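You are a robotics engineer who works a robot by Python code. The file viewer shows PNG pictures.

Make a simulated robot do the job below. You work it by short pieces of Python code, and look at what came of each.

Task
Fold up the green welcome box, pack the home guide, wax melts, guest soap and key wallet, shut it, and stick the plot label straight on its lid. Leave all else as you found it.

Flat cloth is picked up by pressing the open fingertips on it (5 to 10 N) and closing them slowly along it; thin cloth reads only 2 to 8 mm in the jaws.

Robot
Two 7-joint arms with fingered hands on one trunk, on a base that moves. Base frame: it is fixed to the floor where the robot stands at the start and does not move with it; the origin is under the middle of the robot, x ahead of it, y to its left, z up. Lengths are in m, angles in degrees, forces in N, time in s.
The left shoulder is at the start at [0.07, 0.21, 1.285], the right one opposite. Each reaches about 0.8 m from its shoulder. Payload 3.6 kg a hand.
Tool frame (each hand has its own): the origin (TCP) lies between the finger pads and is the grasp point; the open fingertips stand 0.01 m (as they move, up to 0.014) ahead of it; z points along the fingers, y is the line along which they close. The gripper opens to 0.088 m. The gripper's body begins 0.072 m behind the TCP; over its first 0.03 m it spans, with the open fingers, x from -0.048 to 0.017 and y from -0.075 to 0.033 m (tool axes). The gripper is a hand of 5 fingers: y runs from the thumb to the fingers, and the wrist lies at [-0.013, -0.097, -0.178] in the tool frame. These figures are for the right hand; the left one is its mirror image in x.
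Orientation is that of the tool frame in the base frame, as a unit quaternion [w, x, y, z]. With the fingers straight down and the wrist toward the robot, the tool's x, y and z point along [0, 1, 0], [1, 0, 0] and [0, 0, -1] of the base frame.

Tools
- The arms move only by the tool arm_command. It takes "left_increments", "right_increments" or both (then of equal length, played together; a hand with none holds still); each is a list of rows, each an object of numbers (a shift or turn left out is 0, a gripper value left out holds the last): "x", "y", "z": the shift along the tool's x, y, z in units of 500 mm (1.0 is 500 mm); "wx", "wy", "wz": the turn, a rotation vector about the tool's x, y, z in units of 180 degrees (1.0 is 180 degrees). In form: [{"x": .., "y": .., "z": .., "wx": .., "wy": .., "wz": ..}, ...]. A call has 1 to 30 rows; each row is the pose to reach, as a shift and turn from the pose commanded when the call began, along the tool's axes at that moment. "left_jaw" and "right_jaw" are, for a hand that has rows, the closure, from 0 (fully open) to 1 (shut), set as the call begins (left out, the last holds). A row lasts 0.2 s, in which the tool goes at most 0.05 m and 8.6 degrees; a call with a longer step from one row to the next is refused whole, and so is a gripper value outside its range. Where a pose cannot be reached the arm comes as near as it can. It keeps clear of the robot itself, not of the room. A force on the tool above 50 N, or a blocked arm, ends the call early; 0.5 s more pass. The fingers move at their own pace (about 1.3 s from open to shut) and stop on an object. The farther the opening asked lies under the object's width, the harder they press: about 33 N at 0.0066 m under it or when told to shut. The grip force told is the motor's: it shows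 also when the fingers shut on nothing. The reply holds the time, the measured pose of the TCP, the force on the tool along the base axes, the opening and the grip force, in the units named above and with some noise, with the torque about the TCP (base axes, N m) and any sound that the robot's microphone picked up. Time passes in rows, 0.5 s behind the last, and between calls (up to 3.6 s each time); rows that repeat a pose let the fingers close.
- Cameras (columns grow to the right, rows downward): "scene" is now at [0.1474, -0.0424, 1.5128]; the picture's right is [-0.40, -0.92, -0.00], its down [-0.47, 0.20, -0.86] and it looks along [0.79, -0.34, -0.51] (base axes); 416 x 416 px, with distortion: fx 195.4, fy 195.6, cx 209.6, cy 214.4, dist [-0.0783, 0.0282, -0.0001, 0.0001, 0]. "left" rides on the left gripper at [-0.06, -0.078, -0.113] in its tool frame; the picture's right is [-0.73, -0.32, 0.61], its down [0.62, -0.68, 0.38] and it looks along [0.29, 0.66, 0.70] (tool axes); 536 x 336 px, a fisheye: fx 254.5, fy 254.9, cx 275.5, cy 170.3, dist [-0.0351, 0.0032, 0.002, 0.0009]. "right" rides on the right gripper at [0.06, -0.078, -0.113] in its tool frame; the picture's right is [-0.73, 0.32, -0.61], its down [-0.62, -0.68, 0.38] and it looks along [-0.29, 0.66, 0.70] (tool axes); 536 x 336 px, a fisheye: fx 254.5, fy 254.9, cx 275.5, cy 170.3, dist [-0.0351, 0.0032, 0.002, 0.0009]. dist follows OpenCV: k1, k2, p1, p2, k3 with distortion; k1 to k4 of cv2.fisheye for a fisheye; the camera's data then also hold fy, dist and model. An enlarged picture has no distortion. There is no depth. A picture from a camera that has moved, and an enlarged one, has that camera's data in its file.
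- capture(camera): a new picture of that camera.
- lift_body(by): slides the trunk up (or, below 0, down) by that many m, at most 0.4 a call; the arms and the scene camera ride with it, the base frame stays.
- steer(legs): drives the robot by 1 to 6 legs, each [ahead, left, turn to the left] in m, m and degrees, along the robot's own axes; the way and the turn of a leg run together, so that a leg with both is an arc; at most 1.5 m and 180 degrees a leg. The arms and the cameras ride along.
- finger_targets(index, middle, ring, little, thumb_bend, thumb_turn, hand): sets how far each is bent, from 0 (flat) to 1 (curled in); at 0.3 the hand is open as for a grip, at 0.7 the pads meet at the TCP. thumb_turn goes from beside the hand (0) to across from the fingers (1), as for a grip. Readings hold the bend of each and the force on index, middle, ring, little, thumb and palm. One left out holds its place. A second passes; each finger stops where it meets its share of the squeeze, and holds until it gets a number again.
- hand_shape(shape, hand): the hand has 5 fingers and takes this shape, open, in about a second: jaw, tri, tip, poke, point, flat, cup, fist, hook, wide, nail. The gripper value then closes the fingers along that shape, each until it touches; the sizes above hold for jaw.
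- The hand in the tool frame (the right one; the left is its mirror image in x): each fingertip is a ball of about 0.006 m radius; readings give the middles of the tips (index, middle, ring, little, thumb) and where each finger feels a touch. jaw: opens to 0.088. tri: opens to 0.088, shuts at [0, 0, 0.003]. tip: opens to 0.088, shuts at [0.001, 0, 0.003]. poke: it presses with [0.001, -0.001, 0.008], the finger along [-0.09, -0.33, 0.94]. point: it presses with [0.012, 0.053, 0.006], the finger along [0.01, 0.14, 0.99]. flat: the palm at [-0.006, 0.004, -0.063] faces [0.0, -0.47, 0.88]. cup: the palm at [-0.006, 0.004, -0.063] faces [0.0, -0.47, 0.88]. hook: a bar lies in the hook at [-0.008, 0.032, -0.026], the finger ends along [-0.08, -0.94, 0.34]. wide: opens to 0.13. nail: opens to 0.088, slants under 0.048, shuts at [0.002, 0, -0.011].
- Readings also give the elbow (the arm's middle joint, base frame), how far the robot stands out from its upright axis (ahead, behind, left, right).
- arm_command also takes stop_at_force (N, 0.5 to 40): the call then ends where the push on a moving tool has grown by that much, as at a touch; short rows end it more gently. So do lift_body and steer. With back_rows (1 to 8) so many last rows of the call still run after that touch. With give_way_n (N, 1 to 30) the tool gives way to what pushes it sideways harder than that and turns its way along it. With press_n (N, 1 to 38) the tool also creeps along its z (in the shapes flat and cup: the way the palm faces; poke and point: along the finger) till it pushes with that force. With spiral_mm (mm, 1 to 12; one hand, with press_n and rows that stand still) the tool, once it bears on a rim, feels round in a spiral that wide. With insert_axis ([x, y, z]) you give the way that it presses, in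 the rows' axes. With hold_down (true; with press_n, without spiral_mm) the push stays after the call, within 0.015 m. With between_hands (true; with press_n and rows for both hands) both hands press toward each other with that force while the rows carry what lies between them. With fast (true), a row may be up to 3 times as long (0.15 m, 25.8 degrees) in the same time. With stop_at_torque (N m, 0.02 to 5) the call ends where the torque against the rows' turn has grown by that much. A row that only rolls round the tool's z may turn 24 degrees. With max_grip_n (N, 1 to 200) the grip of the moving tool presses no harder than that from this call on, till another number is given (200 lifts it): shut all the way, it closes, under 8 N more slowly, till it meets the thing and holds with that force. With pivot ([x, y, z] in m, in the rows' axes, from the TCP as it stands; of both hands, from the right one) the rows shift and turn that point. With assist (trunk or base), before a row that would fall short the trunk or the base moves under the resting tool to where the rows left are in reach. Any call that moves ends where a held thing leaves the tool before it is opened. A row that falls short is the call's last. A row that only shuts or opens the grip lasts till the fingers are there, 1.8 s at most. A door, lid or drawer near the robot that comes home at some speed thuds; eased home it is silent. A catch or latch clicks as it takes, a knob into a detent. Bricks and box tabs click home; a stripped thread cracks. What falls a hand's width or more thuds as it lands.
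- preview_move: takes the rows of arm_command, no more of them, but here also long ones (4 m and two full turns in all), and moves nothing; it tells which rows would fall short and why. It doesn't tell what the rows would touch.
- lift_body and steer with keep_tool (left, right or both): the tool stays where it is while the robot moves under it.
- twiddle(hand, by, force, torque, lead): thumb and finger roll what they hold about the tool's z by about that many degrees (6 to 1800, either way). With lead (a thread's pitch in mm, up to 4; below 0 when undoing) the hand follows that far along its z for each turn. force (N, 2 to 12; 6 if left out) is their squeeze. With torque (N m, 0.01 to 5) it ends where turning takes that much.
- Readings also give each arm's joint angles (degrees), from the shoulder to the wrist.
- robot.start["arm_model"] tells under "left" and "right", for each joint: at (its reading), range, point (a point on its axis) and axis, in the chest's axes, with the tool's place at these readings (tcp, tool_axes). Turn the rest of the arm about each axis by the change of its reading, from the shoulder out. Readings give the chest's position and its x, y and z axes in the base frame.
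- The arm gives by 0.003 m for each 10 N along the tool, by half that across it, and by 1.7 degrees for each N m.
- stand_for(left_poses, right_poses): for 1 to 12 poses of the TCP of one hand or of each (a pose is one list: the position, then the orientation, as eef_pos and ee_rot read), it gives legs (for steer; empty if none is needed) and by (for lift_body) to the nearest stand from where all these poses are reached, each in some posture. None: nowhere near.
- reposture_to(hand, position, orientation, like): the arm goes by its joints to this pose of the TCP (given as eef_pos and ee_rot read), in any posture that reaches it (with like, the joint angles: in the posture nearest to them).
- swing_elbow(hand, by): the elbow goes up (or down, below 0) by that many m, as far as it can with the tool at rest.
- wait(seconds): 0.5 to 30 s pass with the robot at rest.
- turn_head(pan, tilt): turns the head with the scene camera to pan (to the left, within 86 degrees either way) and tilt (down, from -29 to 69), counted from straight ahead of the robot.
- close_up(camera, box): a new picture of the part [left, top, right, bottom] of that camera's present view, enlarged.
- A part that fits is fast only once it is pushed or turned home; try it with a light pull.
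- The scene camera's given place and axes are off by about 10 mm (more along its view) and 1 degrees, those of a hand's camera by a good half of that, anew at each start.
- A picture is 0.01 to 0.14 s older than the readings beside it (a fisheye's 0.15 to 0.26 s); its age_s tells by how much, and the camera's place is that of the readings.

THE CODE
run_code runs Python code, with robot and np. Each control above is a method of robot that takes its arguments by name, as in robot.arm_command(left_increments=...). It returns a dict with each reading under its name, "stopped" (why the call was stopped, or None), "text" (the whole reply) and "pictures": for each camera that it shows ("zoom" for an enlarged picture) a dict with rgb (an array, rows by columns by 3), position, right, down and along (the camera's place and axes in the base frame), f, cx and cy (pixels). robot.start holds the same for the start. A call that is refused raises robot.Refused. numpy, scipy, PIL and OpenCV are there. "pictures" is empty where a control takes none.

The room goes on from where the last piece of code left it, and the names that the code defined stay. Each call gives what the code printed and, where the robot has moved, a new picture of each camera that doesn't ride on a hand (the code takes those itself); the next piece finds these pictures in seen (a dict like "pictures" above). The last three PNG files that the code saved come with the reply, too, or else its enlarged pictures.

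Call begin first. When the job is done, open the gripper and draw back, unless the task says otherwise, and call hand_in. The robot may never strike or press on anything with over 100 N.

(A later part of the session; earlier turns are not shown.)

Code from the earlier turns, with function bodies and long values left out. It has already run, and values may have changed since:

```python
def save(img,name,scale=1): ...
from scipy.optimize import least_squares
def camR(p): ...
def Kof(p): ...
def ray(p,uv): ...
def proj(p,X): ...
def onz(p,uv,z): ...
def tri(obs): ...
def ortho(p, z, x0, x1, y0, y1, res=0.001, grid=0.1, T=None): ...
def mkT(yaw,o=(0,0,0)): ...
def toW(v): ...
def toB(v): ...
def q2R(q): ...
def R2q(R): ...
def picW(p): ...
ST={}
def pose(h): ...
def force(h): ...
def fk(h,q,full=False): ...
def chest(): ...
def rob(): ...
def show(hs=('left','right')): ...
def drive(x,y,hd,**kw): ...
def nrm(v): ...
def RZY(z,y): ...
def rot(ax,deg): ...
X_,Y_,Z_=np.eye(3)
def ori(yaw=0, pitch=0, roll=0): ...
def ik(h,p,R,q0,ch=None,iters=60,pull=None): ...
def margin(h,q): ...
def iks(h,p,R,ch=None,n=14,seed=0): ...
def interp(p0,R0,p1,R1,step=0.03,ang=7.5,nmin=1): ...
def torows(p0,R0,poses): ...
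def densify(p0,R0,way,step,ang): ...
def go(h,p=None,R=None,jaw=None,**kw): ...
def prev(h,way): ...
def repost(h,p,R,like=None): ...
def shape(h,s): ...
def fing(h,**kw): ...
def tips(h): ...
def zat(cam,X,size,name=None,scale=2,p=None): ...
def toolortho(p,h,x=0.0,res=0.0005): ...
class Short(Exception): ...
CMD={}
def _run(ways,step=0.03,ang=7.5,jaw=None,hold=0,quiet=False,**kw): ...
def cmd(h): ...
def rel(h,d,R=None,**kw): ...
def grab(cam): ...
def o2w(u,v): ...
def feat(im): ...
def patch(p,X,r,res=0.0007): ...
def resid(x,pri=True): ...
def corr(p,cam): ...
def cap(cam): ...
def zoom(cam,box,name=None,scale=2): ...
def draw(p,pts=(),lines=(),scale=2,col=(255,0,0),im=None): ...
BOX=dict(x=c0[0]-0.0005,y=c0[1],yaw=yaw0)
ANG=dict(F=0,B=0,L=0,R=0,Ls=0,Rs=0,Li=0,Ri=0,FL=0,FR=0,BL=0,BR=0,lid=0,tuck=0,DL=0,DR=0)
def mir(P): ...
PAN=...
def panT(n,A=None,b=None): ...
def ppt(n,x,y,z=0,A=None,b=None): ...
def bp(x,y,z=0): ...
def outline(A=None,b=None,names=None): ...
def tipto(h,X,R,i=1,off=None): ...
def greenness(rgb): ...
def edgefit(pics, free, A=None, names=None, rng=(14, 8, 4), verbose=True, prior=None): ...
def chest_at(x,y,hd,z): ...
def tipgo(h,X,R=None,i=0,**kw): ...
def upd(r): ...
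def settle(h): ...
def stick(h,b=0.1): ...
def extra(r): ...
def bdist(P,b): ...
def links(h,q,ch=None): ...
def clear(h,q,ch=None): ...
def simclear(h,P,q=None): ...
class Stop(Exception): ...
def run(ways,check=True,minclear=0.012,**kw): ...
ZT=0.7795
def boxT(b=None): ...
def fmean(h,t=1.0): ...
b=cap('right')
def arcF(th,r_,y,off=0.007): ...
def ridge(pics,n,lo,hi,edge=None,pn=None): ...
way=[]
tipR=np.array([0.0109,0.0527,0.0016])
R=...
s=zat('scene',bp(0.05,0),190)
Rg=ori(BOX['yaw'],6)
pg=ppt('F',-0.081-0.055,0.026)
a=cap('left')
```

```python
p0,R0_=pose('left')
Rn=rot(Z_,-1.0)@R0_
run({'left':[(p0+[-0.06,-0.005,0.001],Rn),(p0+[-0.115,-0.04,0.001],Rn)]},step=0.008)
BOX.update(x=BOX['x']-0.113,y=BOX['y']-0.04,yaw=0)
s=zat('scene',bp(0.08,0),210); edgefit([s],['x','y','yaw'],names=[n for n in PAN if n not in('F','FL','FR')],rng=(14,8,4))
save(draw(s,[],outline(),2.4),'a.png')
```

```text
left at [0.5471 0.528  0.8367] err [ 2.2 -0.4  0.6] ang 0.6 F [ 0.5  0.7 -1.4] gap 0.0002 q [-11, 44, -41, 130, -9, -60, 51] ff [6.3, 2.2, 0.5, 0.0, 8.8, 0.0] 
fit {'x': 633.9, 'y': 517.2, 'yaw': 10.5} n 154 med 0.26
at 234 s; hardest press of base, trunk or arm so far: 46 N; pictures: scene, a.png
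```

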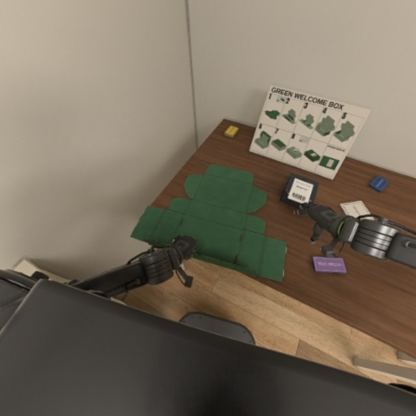

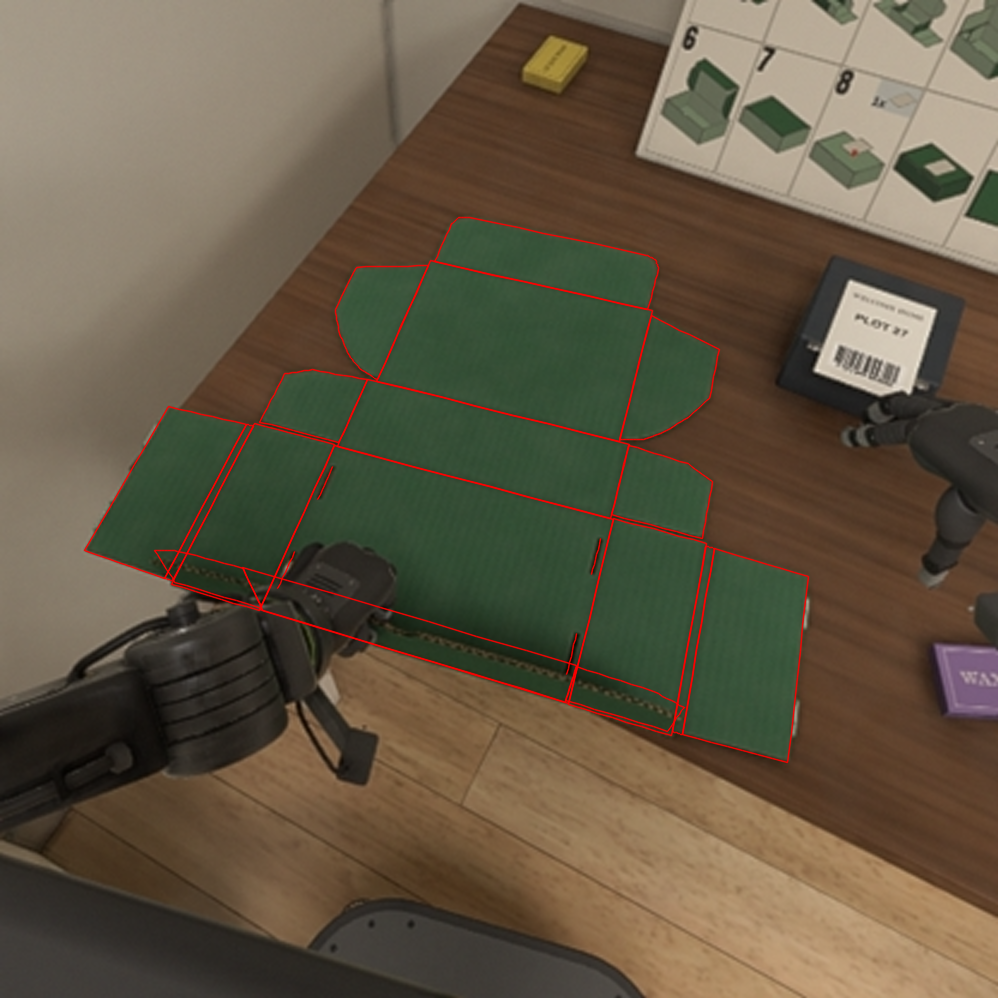

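```python
tipR=stick('right',0.08); print(tipR)
Rr=ori(68,20)
Xp=bp(0.228,-0.225,0.04); print(Xp)
run({'right':[(tipto('right',Xp+[0,0,0.06],Rr,0),Rr),(tipto('right',Xp,Rr,0),Rr)]},step=0.015)
def rotabout(p,R,o,ax,deg):
    Q=rot(ax,deg); return np.array(o)+Q@(p-np.array(o)),Q@R
p0,R0_=pose('left'); P_see=(p0,R0_)
run({'left':[rotabout(p0,R0_,[0.589,0,0.78],Y_,-a) for a in (3,6,9,11)]},step=0.004,ang=2)
print(fmean('left'))
b=cap('right'); save(draw(b,tips('right')[:1],outline(),2),'a.png')
```

```text
[ 0.0087  0.0723 -0.0108]
[0.899  0.3373 0.8215]
Traceback (most recent call last):
  File "code36", line 5, in <module>
    run({'right':[(tipto('right',Xp+[0,0,0.06],Rr,0),Rr),(tipto('right',Xp,Rr,0),Rr)]},step=0.015)
    ~~~^^^^^^^^^^^^^^^^^^^^^^^^^^^^^^^^^^^^^^^^^^^^^^^^^^^^^^^^^^^^^^^^^^^^^^^^^^^^^^^^^^^^^^^^^^^
  File "code26", line 26, in run
    if b[0]<minclear: raise Short('clearance %s %s'%(h,b))
                      ^^^^^^^^^^^^^^^^^^^^^^^^^^^^^^^^^^^^
Short: clearance right (0.0033641341548364054, 'palm', 'disp')
at 241 s; hardest press of base, trunk or arm so far: 46 N; pictures: scene
```

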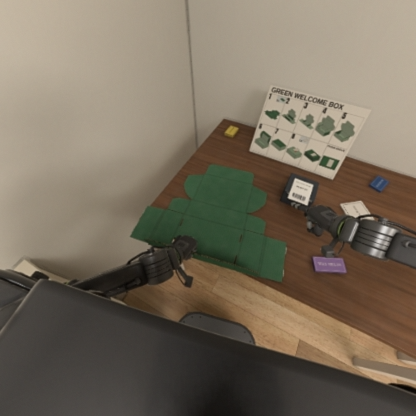

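```python
Rr=ori(58,20)
Xp=np.array([0.85,0.35,0.825])
run({'right':[(tipto('right',Xp+[0,0,0.06],Rr,0),Rr),(tipto('right',Xp,Rr,0),Rr)]},step=0.015)
def rotabout(p,R,o,ax,deg):
    Q=rot(ax,deg); return np.array(o)+Q@(p-np.array(o)),Q@R
p0,R0_=pose('left'); P_see=(p0,R0_)
run({'left':[rotabout(p0,R0_,[0.589,0,0.78],Y_,-a) for a in (3,6,9,11)]},step=0.004,ang=2)
print(fmean('left'))
b=cap('right'); save(draw(b,tips('right')[:1],outline(),2),'a.png')
```

```text
right at [0.8225 0.2893 0.7902] err [-0.8 -1.6  0.1] ang 0.2 F [-0.5  0.3 -0.1] gap 0.0638 q [51, 41, -93, 72, 8, 5, 55] ff [0.1, 0.0, 0.1, 0.1, 0.0, 0.0] 
left at [0.538  0.5288 0.83  ] err [0.7 0.5 2.4] ang 0.3 F [-1.6  0.7  3.7] gap 0.0002 q [-22, 43, -37, 127, -29, -45, 60] ff [6.0, 1.5, 1.4, 0.0, 8.8, 0.0] 
[-0.7504  1.4687  2.9   ]
at 248 s; hardest press of base, trunk or arm so far: 46 N; pictures: scene, a.png
```

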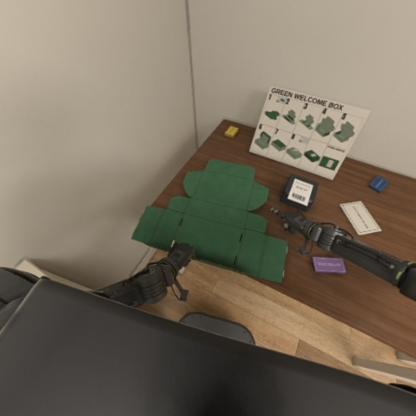

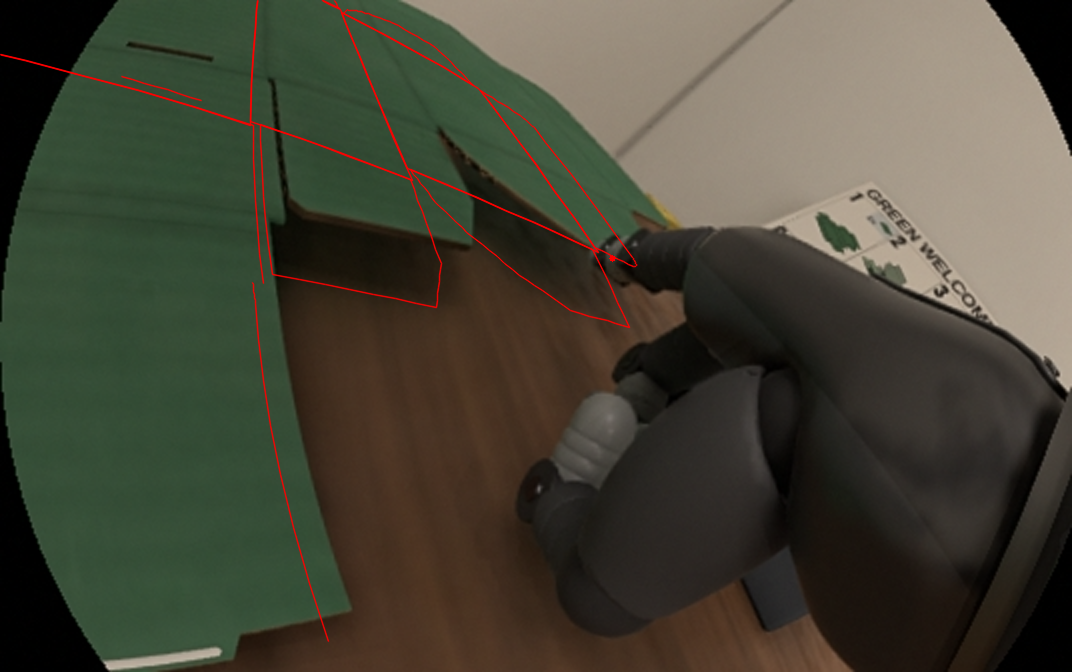

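```python
def boxT(b=None):
    b=b or BOX; T=mkT(b['yaw'],[b['x'],b['y'],ZT+0.002+b.get('dz',0)])
    if b.get('tilt',0):
        Q=np.eye(4); Q[:3,:3]=rot(Y_,-b['tilt']); o=np.array([0.589,0,ZT]); Q[:3,3]=o-Q[:3,:3]@o; T=Q@T
    return T
def clickfit(obs,free):
    # obs: (pic,panel,(x,y),(u,v))
    def un(x):
        A=dict(ANG);b=dict(BOX)
        for k,v in zip(free,x):
            if k in('x','y','dz'): b[k]=v/1000
            elif k in('yaw','tilt'): b[k]=v
            else: A[k]=v
        return A,b
    x0=[BOX.get(k,0)*1000 if k in('x','y','dz') else BOX.get(k,0) if k in('yaw','tilt') else ANG[k] for k in free]
    f=lambda x:np.concatenate([proj(p,ppt(n,*xy,0,*un(x)))-np.array(uv) for p,n,xy,uv in obs])
    so=least_squares(f,np.array(x0,float)+0.01); A,b=un(so.x); ANG.update(A); BOX.update(b); print(dict(zip(free,so.x.round(1).tolist())),so.fun.round(1))
clickfit([(b,'BR',(0.142,-0.2),(236,122)),(b,'Ri',(0.076,-0.287),(175,305)),(b,'DR',(0.161,-0.1145),(220,64))],['tilt'])
run({'left':[rotabout(*P_see,[0.589,0,0.78],Y_,-a) for a in (13,15)]},step=0.004,ang=2)
b=cap('right'); BOX['tilt']+=4; print(ppt('DR',0.23,-0.184),ppt('DR',0.203,-0.169))
save(draw(b,tips('right')[:1],outline(),2),'a.png')
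```

```text
{'tilt': 6.1} [ 2.5  4.8  7.3  5.  -0.4 -0.6]
left at [0.5359 0.5285 0.8261] err [1.8 0.3 2.2] ang 0.4 F [-1.8  1.8  4. ] gap 0.0002 q [-26, 41, -35, 125, -38, -39, 65] ff [5.9, 1.7, 1.4, 0.0, 8.7, 0.0] 
[0.8884 0.3779 0.8351] [0.8596 0.3878 0.83  ]
at 248 s; hardest press of base, trunk or arm so far: 46 N; pictures: scene, a.png
```

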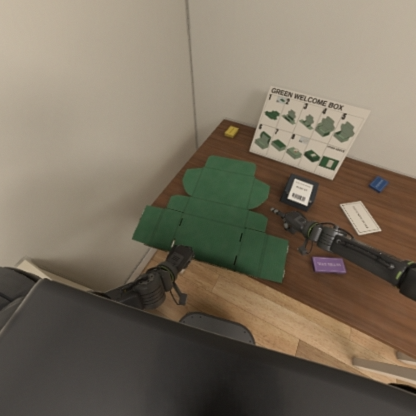

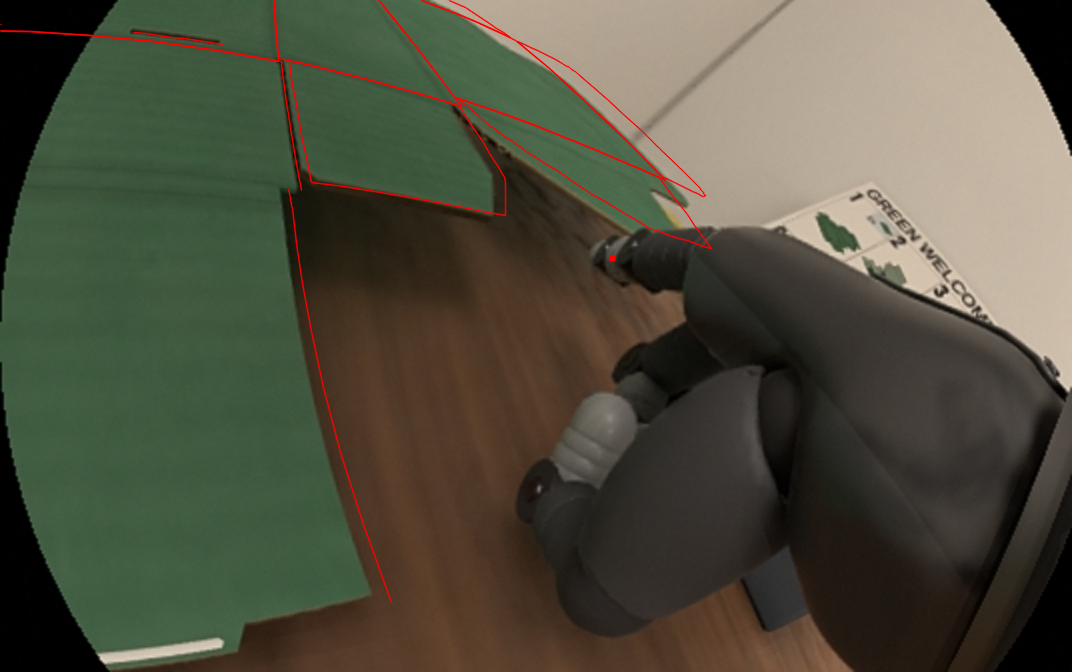

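```python
run({'right':[(tipto('right',[0.852,0.352,0.814],Rr,0),Rr),(tipto('right',[0.882,0.412,0.814],Rr,0),Rr)]},step=0.008,minclear=0.0)
print(tips('right')[0],ST.get('right_touch'))
go('left',*rotabout(*P_see,[0.589,0,0.78],Y_,-11),step=0.004,ang=2)
print(ST['right_finger forces'],ST.get('right_touch'))
rel('left',[0,0,0],jaw=0.55,hold=3)
b=cap('right'); save(draw(b,tips('right')[:1],outline(),2),'a.png')
```

```text
right at [0.8554 0.3497 0.78  ] err [ 0.7 -3.5  1.9] ang 0.2 F [-1.  -0.6 -0.2] gap 0.0665 q [54, 27, -98, 56, 10, 8, 59] ff [0.4, 0.0, 0.0, 0.0, 0.0, 0.0] 
[0.8826 0.4111 0.8195] [[0.0103, 0.0601, -0.038], None, None, None, None]
left at [0.5392 0.5281 0.8276] err [ 1.9 -0.2 -0. ] ang 0.6 F [-0.8  0.1 -0.2] gap 0.0002 q [-22, 42, -37, 127, -30, -45, 60] ff [6.5, 1.3, 0.3, 0.1, 7.9, 0.1] 
[0.5, 0.0, 0.1, 0.1, 0.0, 0.0] [[0.0102, 0.0641, -0.039], None, None, None, None]
left at [0.5396 0.527  0.8287] err [ 0.4 -1.1  1.1] ang 0.3 F [-0.5 -0.8 -0.1] gap 0.0381 q [-22, 42, -37, 127, -29, -45, 60] ff [0.1, 0.0, 0.0, 0.0, 0.0, 0.0]
at 255 s; hardest press of base, trunk or arm so far: 46 N; pictures: scene, a.png
```

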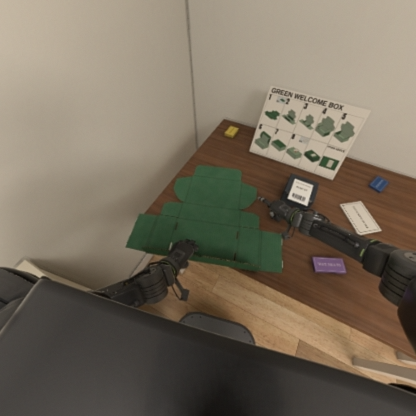

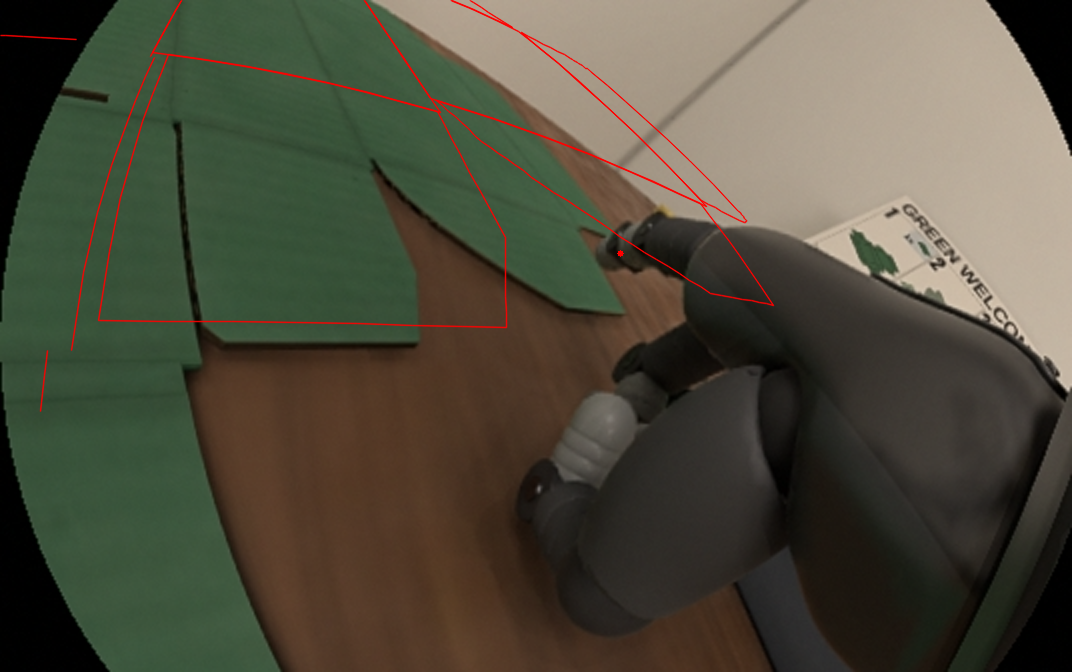

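```python
BOX.update(tilt=0,yaw=18,x=0.63,y=0.53)
NF=[n for n in PAN if n not in('F','FL','FR')]
s=zat('scene',bp(0.08,0),210); edgefit([s],['x','y','yaw'],names=NF,rng=(20,14,8,4)); ridge([s],'F',60,110)
save(draw(s,[],outline(),2.4),'a.png')
```

```text
fit {'x': 625.8, 'y': 525.2, 'yaw': 18.0} n 158 med 0.46
F 85.5 score 0.060
at 255 s; hardest press of base, trunk or arm so far: 46 N; pictures: a.png
```

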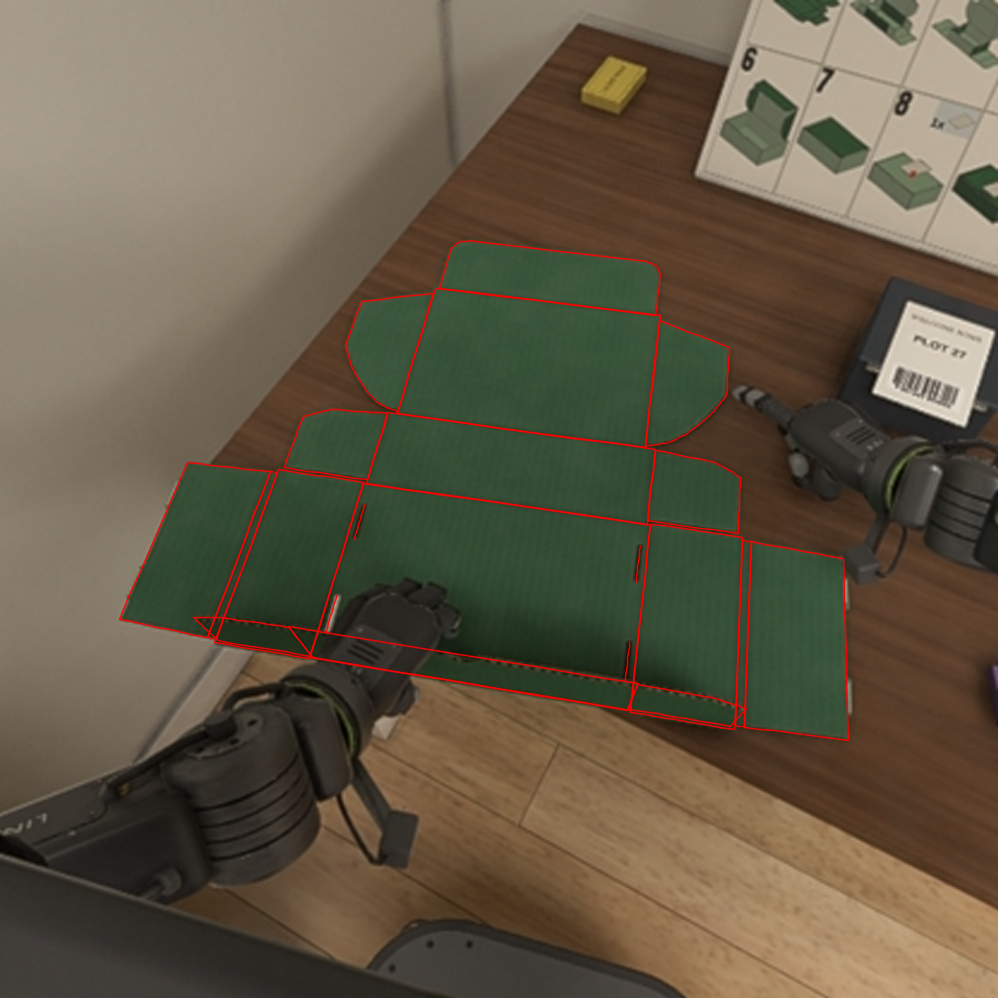

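```python
def pathok(h,P,q0,ch=None):
    q=np.array(q0,float); out=[]
    for p,R in P:
        q,e=ik(h,p,R,q,ch); out.append((e,margin(h,q),clear(h,q,ch)[0]))
    o=np.array(out); return 'err %.4f marg %.0f clr %.3f'%(o[:,0].max(),o[:,1].min(),o[:,2].min()),q.round(0)
def side_grip(psi,dn=10):
    z=rot(Z_,psi)@rot(Y_,dn)@X_; return RZY(z,-Z_)
Tt=boxT(dict(BOX,tilt=11))
for psi in (75,90,100):
    Rg=side_grip(psi); pg=ppt('DR',0.245,-0.16,0,None,dict(BOX,tilt=11))
    ax=boxT()[:3,:3]@[0,-1,0]
    P=[rotabout(pg,Rg,bp(0.081,0),ax,a) for a in range(0,115,8)]
    for m,q,el in iks('right',pg,Rg,n=16)[:4]: print(psi,pg,m.__round__(),q,el,pathok('right',P,q))
for pt in (0,5): print(iks('left',ppt('F',-0.136,0.026),ori(18,pt),n=5)[:1])
```

```text
75 [0.902  0.4487 0.8424] 25 [ 51.   3. -45.  27.  79. -46. 112.] [0.61 0.18 1.08] ('err 0.0004 marg 1 clr -0.050', array([ 14.,  19., -60.,  54.,  19.,  80., 108.]))
75 [0.902  0.4487 0.8424] 25 [ 59.   7. -86.  27. 122. -37. 109.] [0.62 0.17 1.11] ('err 0.0004 marg 1 clr -0.050', array([ 14.,  19., -60.,  54.,  19.,  80., 109.]))
75 [0.902  0.4487 0.8424] 25 [ 50.   3. -43.  27.  78. -47. 111.] [0.61 0.18 1.08] ('err 0.0003 marg 1 clr -0.050', array([ 14.,  19., -60.,  54.,  19.,  80., 108.]))
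75 [0.902  0.4487 0.8424] 25 [ 51.   4. -49.  27. -97.  45. -68.] [0.61 0.18 1.09] ('err 0.0002 marg 1 clr -0.050', array([  14.,   18.,  -58.,   54., -163.,  -80.,  -71.]))
[(4.103110720611937, array([-13.,  32., -38., 131., -14., -77.,  55.]), array([0.2 , 0.67, 1.  ]))]
[(9.012555041603989, array([-17.,  32., -38., 130., -21., -72.,  57.]), array([0.18, 0.66, 1.  ]))]
at 255 s; hardest press of base, trunk or arm so far: 46 N; pictures: none, as the robot has not moved
```

```python
run({'right':[(cmd('right')[0]+[-0.02,-0.03,0.05],None),([0.76,0.20,0.97],ori(55,20))],'left':[(cmd('left')[0]+[0,0,0.05],None),([0.56,0.53,0.92],ori(5,18))]},step=0.015,minclear=0)
shape('right','jaw')
drive(0.25,0.285,25); CMD.clear()
upd(robot.turn_head(pan=2,tilt=60))
show()
Rg=ori(18,3); pg=ppt('F',-0.136,0.026,0,dict(F=89))
run({'left':[(pg+[0,0,0.06],Rg),(pg,Rg)]},step=0.012,jaw={'left':0.5})
r=rel('left',[0,0,0],jaw=1,max_grip_n=12,hold=4)
s=zat('scene',bp(0.08,0),210); edgefit([s],['x','y','yaw'],names=NF,rng=(8,4)); ridge([s],'F',60,110)
for psi in (75,88):
    Rg=side_grip(psi); pg=ppt('DR',0.245,-0.16,0,None,dict(BOX,tilt=11))
    ax=boxT()[:3,:3]@[0,-1,0]
    P=[rotabout(pg,Rg,bp(0.081,0),ax,a) for a in range(0,60,8)]
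    for m,q,el in iks('right',pg,Rg,n=16)[:3]: print(psi,pg,m.__round__(),q,el,pathok('right',P,q))
```

```text
right at [0.7586 0.1992 0.9687] err [-1.4 -0.8 -1.3] ang 0.2 F [ 0.4 -0.5 -0.7] gap 0.065 q [95, 74, -128, 118, 23, -6, 54] ff [0.0, 0.1, 0.0, 0.0, 0.1, 0.0] 
left at [0.558  0.5285 0.9199] err [-2.  -1.5 -0.1] ang 0.5 F [-0.5 -0.3 -0.1] gap 0.0381 q [-16, 43, -36, 143, -19, -64, 53] ff [0.0, 0.0, 0.1, 0.0, 0.0, 0.1] 
drive [ 0.2457  0.2867 25.1   ] None
left p [0.5049 0.5671 0.9201] z [ 0.29  0.09 -0.95] y [0.91 0.28 0.31] F [-0.2 -0.2  0.2] gap 0.0381 q [-15.7, 43.3, -35.6, 143.0, -18.8, -64.2, 52.6] ff [0.0, 0.0, 0.0, 0.0, 0.0, 0.0]
right p [0.7726 0.2889 0.9694] z [ 0.13  0.32 -0.94] y [0.36 0.87 0.34] F [0.1 0.5 0.5] gap 0.0854 q [95.0, 73.6, -127.8, 117.6, 23.4, -5.6, 54.1] ff [0.0, 0.1, 0.1, 0.0, 0.0, 0.0]
t 263.2 rob [ 0.2457  0.2867 25.1   ] chest z 1.2621 stopped None
left at [0.5389 0.5249 0.8378] err [-0.9  0.2  1.3] ang 0.2 F [-1.1  0.1  0.2] gap 0.0428 q [-16, 12, -28, 125, -13, -68, 25] ff [0.1, 0.0, 0.0, 0.0, 0.0, 0.0] 
left at [0.5389 0.525  0.8377] err [ 0.   0.1 -0.1] ang 0.3 F [-0.2 -0.2  0.5] gap 0.0001 q [-16, 13, -28, 125, -13, -68, 25] ff [7.4, 2.5, 1.6, 0.3, 11.7, 0.1] 
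fit {'x': 624.5, 'y': 533.2, 'yaw': 23.4} n 156 med 0.36
F 85.0 score 0.053
75 [0.9066 0.4838 0.8433] 41 [ 56.  21. -79.  43. 105. -31. 128.] [0.66 0.16 1.1 ] ('err 0.0003 marg 1 clr 0.042', array([  8.,  27., -33.,  90.,   5.,   4., 161.]))
75 [0.9066 0.4838 0.8433] 40 [ 46.  17. -50.  44.  79. -41. 129.] [0.64 0.16 1.07] ('err 0.0004 marg 24 clr 0.042', array([  9.,  29., -35.,  90.,  27.,   4., 141.]))
75 [0.9066 0.4838 0.8433] 39 [  45.   16.  -46.   43. -104.   42.  -52.] [0.63 0.17 1.06] ('err 0.0003 marg 15 clr 0.042', array([   9.,   29.,  -35.,   90., -149.,   -5.,  -43.]))
at 269 s; hardest press of base, trunk or arm so far: 46 N; pictures: scene, 346_zoom.png
```

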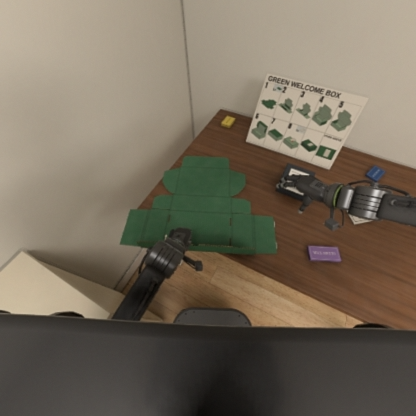

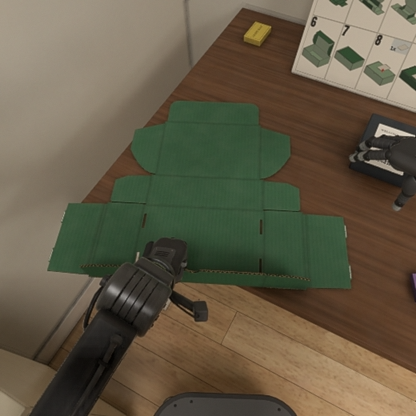

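```python
Rg=side_grip(75); z=Rg[:,2]
Rm=RZY(rot(Z_,75)@rot(Y_,35)@X_,rot(Z_,75)@-Y_)
run({'right':[([0.78,0.28,0.98],Rm),([0.80,0.32,0.95],Rg)]},jaw={'right':0.4},step=0.03)
p0,R0_=pose('left'); P_see=(p0,R0_)
run({'left':[rotabout(p0,R0_,[0.589,0,0.78],Y_,-a) for a in (3,6,9,12,15)]},step=0.004,ang=2)
BOX['tilt']=11
b=cap('right'); s=zat('scene',bp(0.08,0),210)
def edgefit2(*a,**k): return edgefit(*a,**k)
save(draw(b,tips('right')[:1],outline(),2),'a.png'); save(draw(s,tips('right')[:1],outline(),2.4),'b.png')
```

```text
right at [0.7995 0.3219 0.9494] err [-0.5  1.9 -0.6] ang 0.2 F [ 0.2 -0.2 -0.3] gap 0.0525 q [33, 65, -56, 110, 74, -37, 164] ff [0.1, 0.1, 0.0, 0.0, 0.0, 0.0] 
left at [0.5263 0.5253 0.8227] err [-0.7 -0.7 -0.4] ang 0.3 F [-1.4 -0.   2.7] gap 0.0001 q [-28, 15, -24, 122, -21, -40, 34] ff [9.4, 2.1, 0.8, 0.0, 12.9, 0.0]
at 277 s; hardest press of base, trunk or arm so far: 46 N; pictures: scene, a.png, b.png
```

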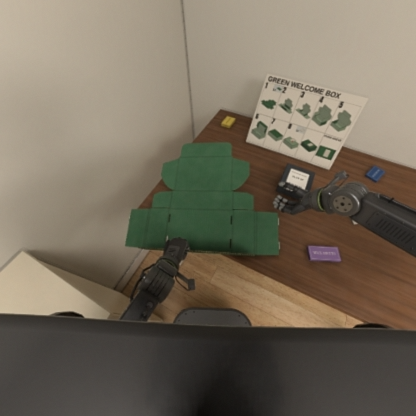

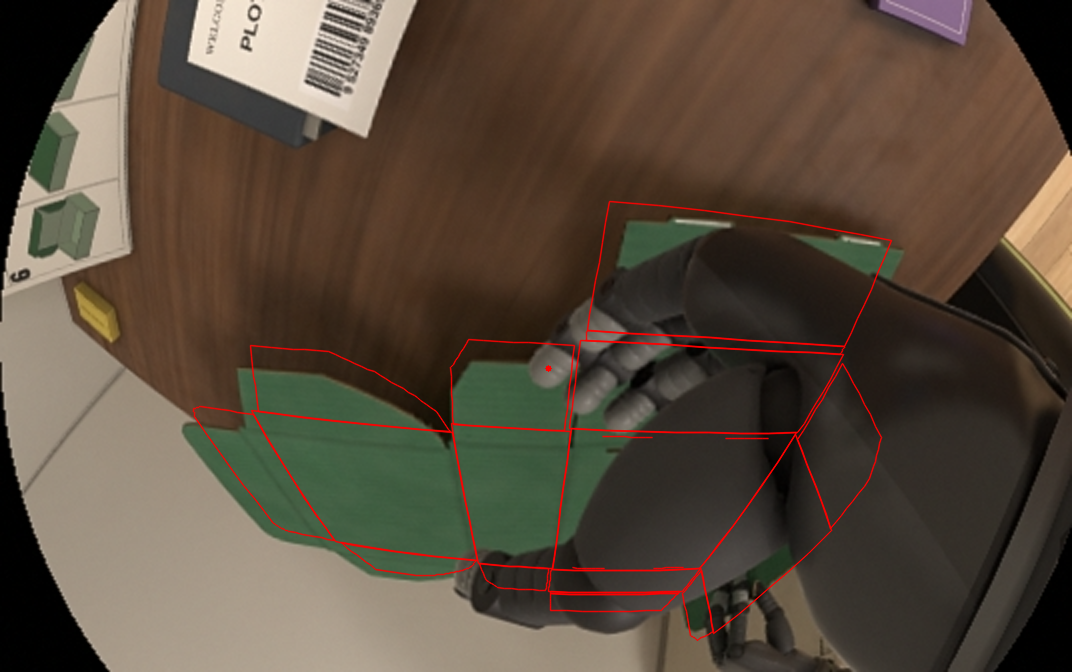

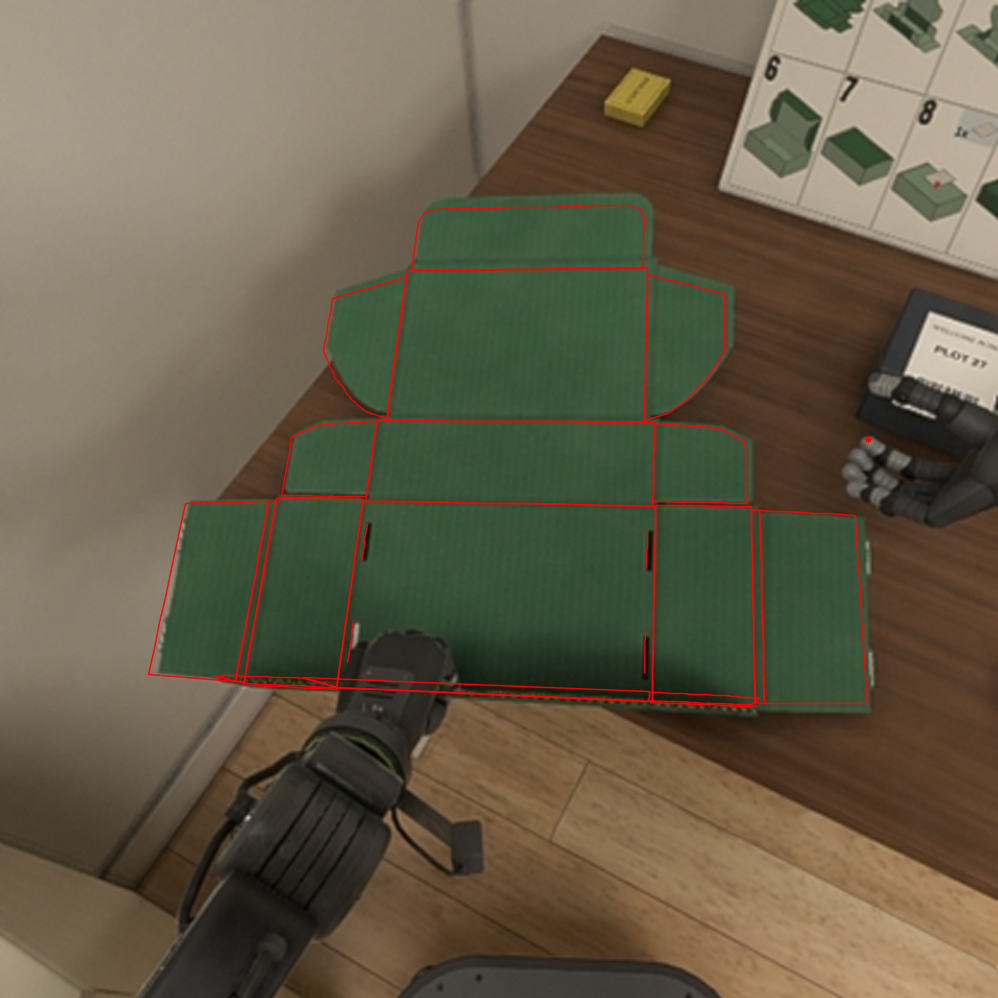

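```python
k=2.4
clickfit([(b,'DR',(0.289,-0.184),(238/2,368/2)),(b,'BR',(0.142,-0.2),(470/2,362/2)),(b,'Ri',(0.076,-0.287),(626/2,222/2)),(b,'Ri',(-0.076,-0.287),(903/2,251/2)),
 (s,'DR',(0.289,-0.184),(734/k,286/k)),(s,'DL',(0.289,0.184),(331/k,294/k)),(s,'Ri',(0.076,-0.287),(864/k,517/k)),(s,'Ri',(-0.076,-0.287),(871/k,712/k)),(s,'Li',(0.076,0.287),(190/k,502/k)),(s,'Li',(-0.076,0.287),(161/k,672/k))],['x','y','yaw','tilt'])
pg=ppt('DR',0.245,-0.155); print(pg)
Rg=rot(Y_,-BOX['tilt'])@side_grip(78,10); z=Rg[:,2]
run({'right':[(pg-0.075*z+[0,0,0.02],Rg),(pg-0.055*z,Rg)]},step=0.015)
b=cap('right'); save(draw(b,[pg],outline(),2),'a.png')
```

```text
{'x': 622.5, 'y': 531.7, 'yaw': 22.7, 'tilt': 15.2} [-0.3  1.8  1.8 -1.3  1.  -3.   0.1 -1.8 -1.6 -2.1 -0.5 -3.  -1.4 -0.7 -1.4 -0.9 -1.4 -0.5 -2.9  0.6]
[0.8967 0.4831 0.8649]
right at [0.8816 0.4306 0.8697] err [-1.8  0.6 -1.5] ang 0.3 F [-0.   0.4  0.7] gap 0.0525 q [41, 37, -63, 74, 65, -26, 148] ff [0.0, 0.0, 0.1, 0.1, 0.0, 0.0]
at 280 s; hardest press of base, trunk or arm so far: 46 N; pictures: scene, a.png
```

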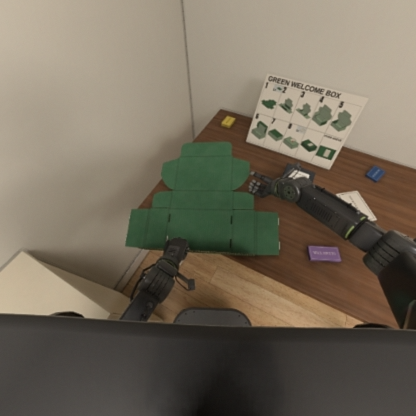

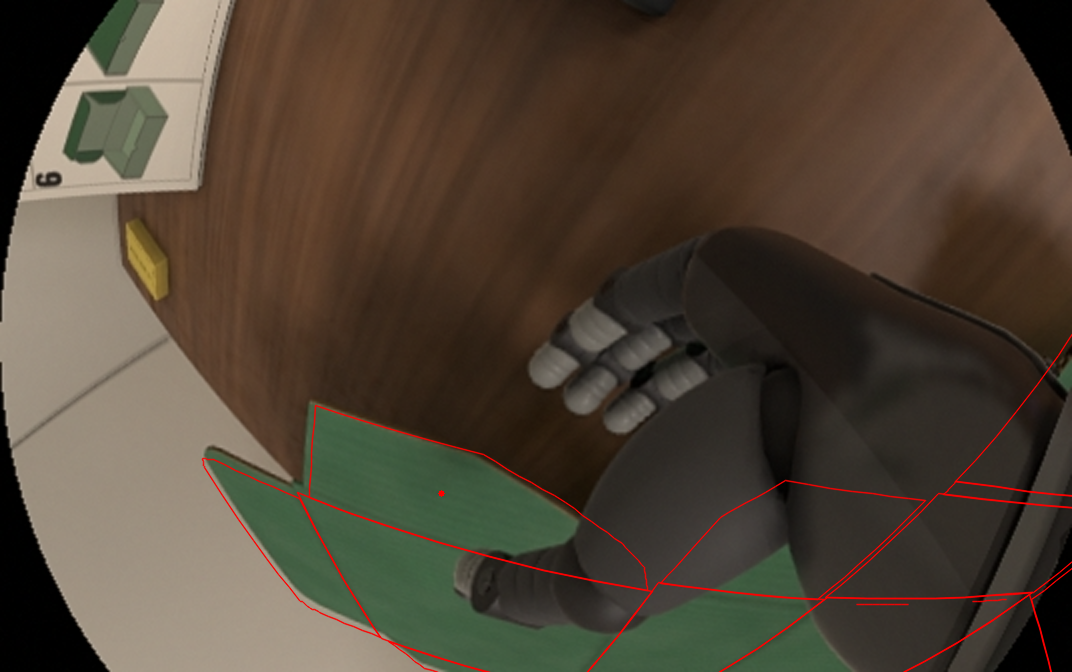

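```python
go('right',pg,Rg,step=0.01)
r=rel('right',[0,0,0],jaw=1,max_grip_n=8,hold=5)
print(ST.get('right_touch'))
def T4(p,R): T=np.eye(4);T[:3,:3]=R;T[:3,3]=p;return T
def grips(hs): Ti=np.linalg.inv(boxT()); return {h:Ti@T4(*pose(h)) for h in hs}
def carry(G,targets,n=8,**kw):
    ways={h:[] for h in G}; b0=dict(BOX)
    for tg in targets:
        b1={**b0,**tg}
        for i in range(1,n+1):
            b={k:b0.get(k,0)+(b1[k]-b0.get(k,0))*i/n for k in b1}
            for h in G: T=boxT(b)@G[h]; ways[h].append((T[:3,3],T[:3,:3]))
        b0=b1
    r=run(ways,step=0.04,**kw); BOX.update(b0); return r
G=grips(['left','right'])
carry(G,[dict(x=0.638,y=0.512,yaw=10,tilt=13)],n=16)
s=zat('scene',bp(0.08,0),210); save(draw(s,[],outline(),2.4),'b.png')
```

```text
right at [0.8974 0.4848 0.8628] err [ 0.7  1.7 -2.1] ang 0.3 F [-0.9 -0.3  0.7] gap 0.0525 q [46, 26, -63, 60, 67, -27, 142] ff [0.0, 0.1, 0.0, 0.1, 0.1, 0.1] 
right at [0.8976 0.4845 0.8626] err [ 0.2 -0.2 -0.2] ang 0.2 F [ 0.6 -0.2 -0.1] gap 0.0001 q [45, 26, -64, 60, 67, -27, 142] ff [3.6, 0.9, 1.4, 2.5, 7.7, 0.0] 
[[0.0058, -0.0018, 0.0035], [-0.0092, -0.0019, 0.0022], [-0.0234, -0.0015, 0.0007], [-0.0363, -0.0007, -0.0103], [0.0003, -0.0042, 0.0033]]
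left at [0.5427 0.5268 0.8258] err [-0.9  1.7 -1.8] ang 0.3 F [-0.3  0.4  2.9] gap 0.0001 q [-19, 25, -30, 122, -8, -43, 26] ff [7.5, 3.3, 1.0, 0.0, 12.0, 0.0] 
right at [0.8967 0.4029 0.8523] err [-1.9 -0.4  1.8] ang 0.6 F [-0.4  0.  -0.4] gap 0.0002 q [27, 31, -42, 74, 48, -30, 154] ff [3.6, 1.1, 1.3, 1.9, 7.4, 0.0]
at 290 s; hardest press of base, trunk or arm so far: 46 N; pictures: scene, b.png
```

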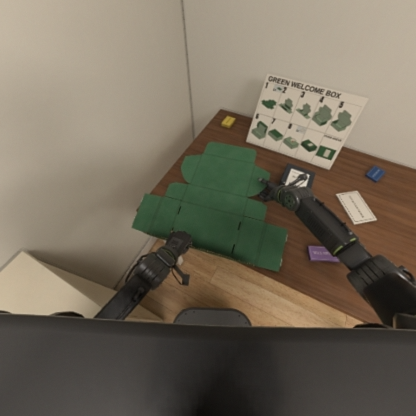

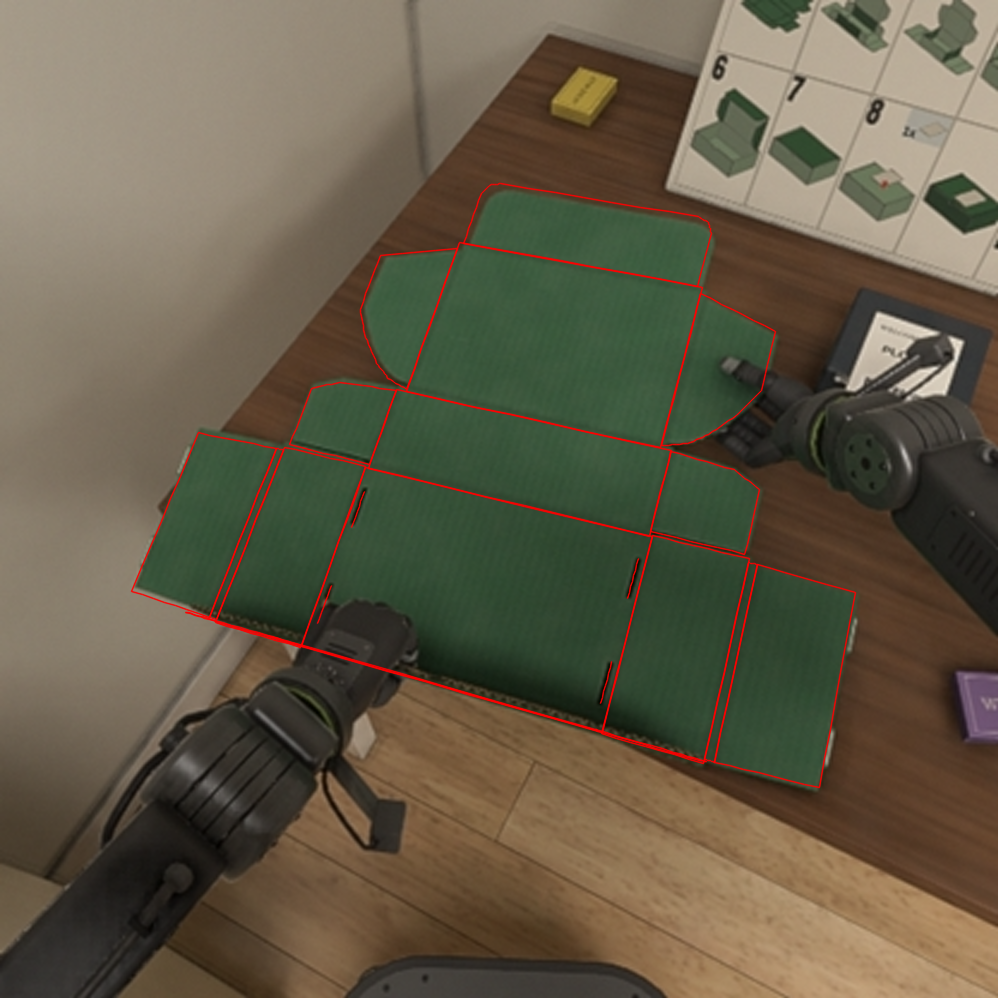

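```python
rel('left',[0,0,0],jaw=0.6,hold=3,quiet=True)
Rh=ori(-62,0)@rot(X_,-1.0)
b0=dict(BOX,tilt=0); ph=ppt('base',0.018,0.015,0.011,None,b0)
run({'left':[(cmd('left')[0]+[0,0,0.06],None),([0.60,0.55,0.93],ori(-25,12)),(ph+[0,0,0.10],Rh)]},step=0.02)
go('left',ph+[0,0,0.035],Rh,jaw=0,step=0.012,hold=3)
GR=np.linalg.inv(panT('DR'))@T4(*pose('right'))
def gripat(n,G,A,b=None): T=panT(n,A,b)@G; return T[:3,3],T[:3,:3]
wl=[];wr=[]
for i in range(1,11):
    f=i/10; bb=dict(BOX,tilt=13*(1-f)); wl.append((ph+[0,0,0.035*(1-f)+0.001],Rh)); wr.append(gripat('DR',GR,dict(B=28*f),bb))
run({'left':wl,'right':wr})
BOX['tilt']=0; ANG['B']=28
r=rel('left',[0,0,0],press_n=18,hold=6,hold_down=True)
s=zat('scene',bp(0.08,0),210); edgefit([s],['x','y','yaw'],names=['L','R','Li','Ri','Ls','Rs'],rng=(14,8,4)); edgefit([s],['B','lid'],names=['lid','tuck','DL','DR','BL','BR'],rng=(14,8,4))
save(draw(s,[],outline(),2.4),'b.png'); print(force('right'))
```

```text
left at [0.6524 0.5312 0.8931] err [-0.7  1.3  0.6] ang 0.3 F [ 0.5 -0.1  0.1] gap 0.035 q [38, 30, -52, 94, 73, -68, -45] ff [0.1, 0.0, 0.0, 0.1, 0.0, 0.0] 
left at [0.6534 0.5324 0.8268] err [ 0.3  2.5 -0.7] ang 0.4 F [-0.7 -0.2 -0.3] gap 0.0806 q [34, 27, -54, 84, 72, -62, -54] ff [0.0, 0.0, 0.0, 0.0, 0.0, 0.0] 
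left at [0.6558 0.53   0.796 ] err [2.7 0.1 2.5] ang 0.9 F [-0.9 -0.1  8.3] gap 0.0812 q [33, 24, -54, 78, 74, -59, -59] ff [0.0, 8.6, 0.0, 0.0, 0.0, 0.0] 
right at [0.8862 0.3969 0.8594] err [-0.8 -2.6  1.7] ang 0.4 F [ 0.6 -0.9  0.1] gap 0.0 q [18, 28, -35, 76, 41, -16, 146] ff [2.4, 1.3, 2.0, 5.6, 7.7, 0.0] 
left at [0.6556 0.5295 0.7904] err [ 2.5 -0.4 -3.1] ang 1.0 F [ 1.   1.8 16.6] gap 0.0798 q [33, 24, -54, 76, 74, -58, -60] ff [0.0, 11.5, 0.0, 0.0, 4.4, 0.1] 
fit {'x': 636.2, 'y': 510.8, 'yaw': 9.7} n 43 med 0.08
fit {'B': 31.5, 'lid': -3.5} n 66 med 0.48
[-3.5354  1.1624 -0.2   ]
at 304 s; hardest press of base, trunk or arm so far: 46 N; pictures: scene, b.png
```

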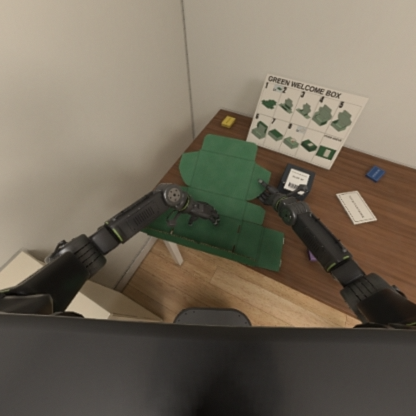

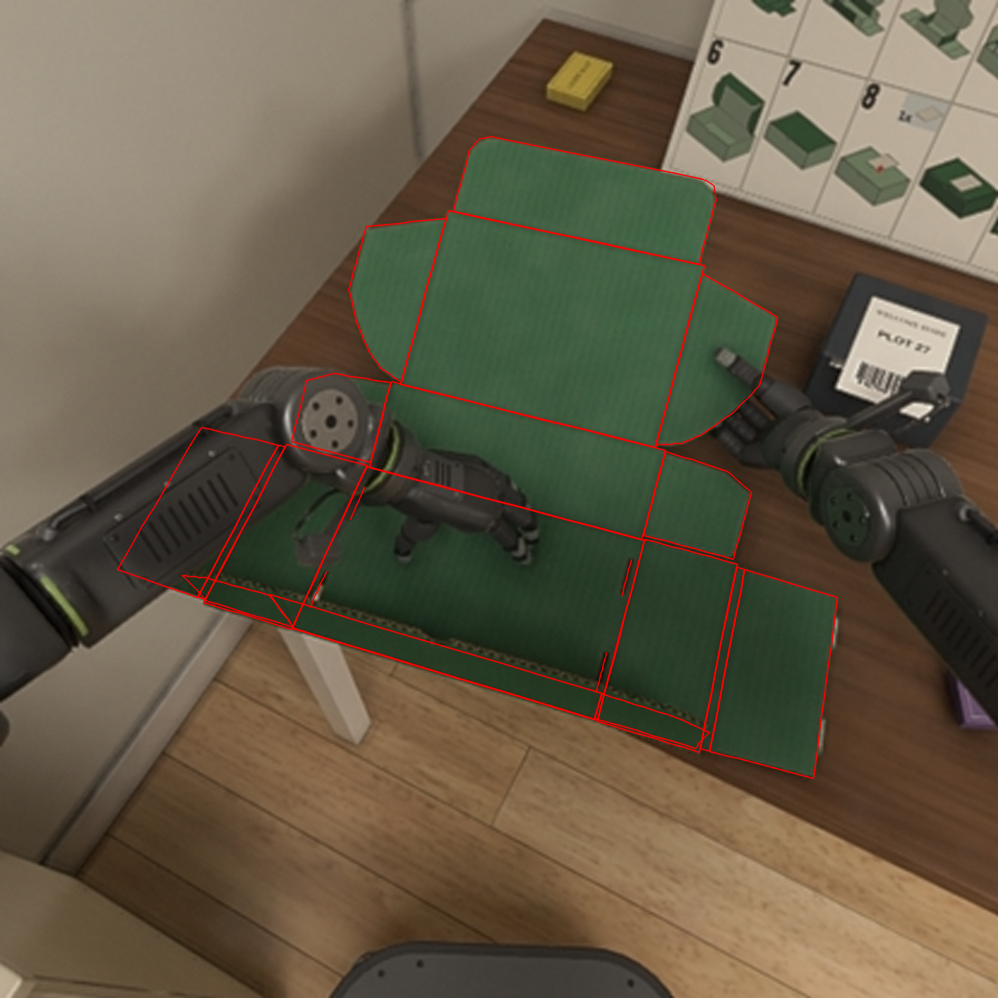

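```python
rel('right',[0,0,0],jaw=0.8,hold=2,quiet=True)
GR=np.linalg.inv(panT('DR'))@T4(*pose('right')); print(GR)
def GRf(f):
    G=GR.copy(); G[:3,:3]=rot(Z_,38*f)@GR[:3,:3]; G[:3,3]=GR[:3,3]*(1-f)+f*np.array([0.25,-0.15,0.006]); return G
ANG['lid']=0
way=[gripat('DR',GRf(min(1,(a-30)/45)),dict(B=a)) for a in range(35,91,5)]
print(pathok('right',way,ST['right_joint angles']))
run({'right':way},step=0.008,ang=4)
s=zat('scene',bp(0.05,0,0.1),230); ANG['B']=88; edgefit([s],['B','lid'],names=['lid','tuck','DL','DR','BL','BR'],rng=(14,8,4))
save(draw(s,[],outline(),2.4),'b.png'); print(fmean('right'),force('left'))
```

```text
[[ 0.8268 -0.0955  0.5544  0.2462]
 [-0.5625 -0.1407  0.8147 -0.1534]
 [ 0.0002 -0.9854 -0.17   -0.0042]
 [ 0.      0.      0.      1.    ]]
('err 0.0003 marg 29 clr 0.041', array([-10.,  33., -21., 108.,   2.,   2., 112.]))
right at [0.7338 0.375  0.9528] err [-1.6 -0.6  2.3] ang 0.5 F [ 1.8  1.3 -0.6] gap 0.0166 q [-10, 33, -21, 109, 4, 1, 109] ff [0.1, 0.9, 0.7, 0.1, 0.1, 0.0] 
fit {'B': 85.0, 'lid': 8.0} n 55 med 0.5
[ 0.3399  0.8273 -0.5   ] [ 2.9646  0.861  17.8   ]
at 316 s; hardest press of base, trunk or arm so far: 46 N; pictures: scene, b.png
```

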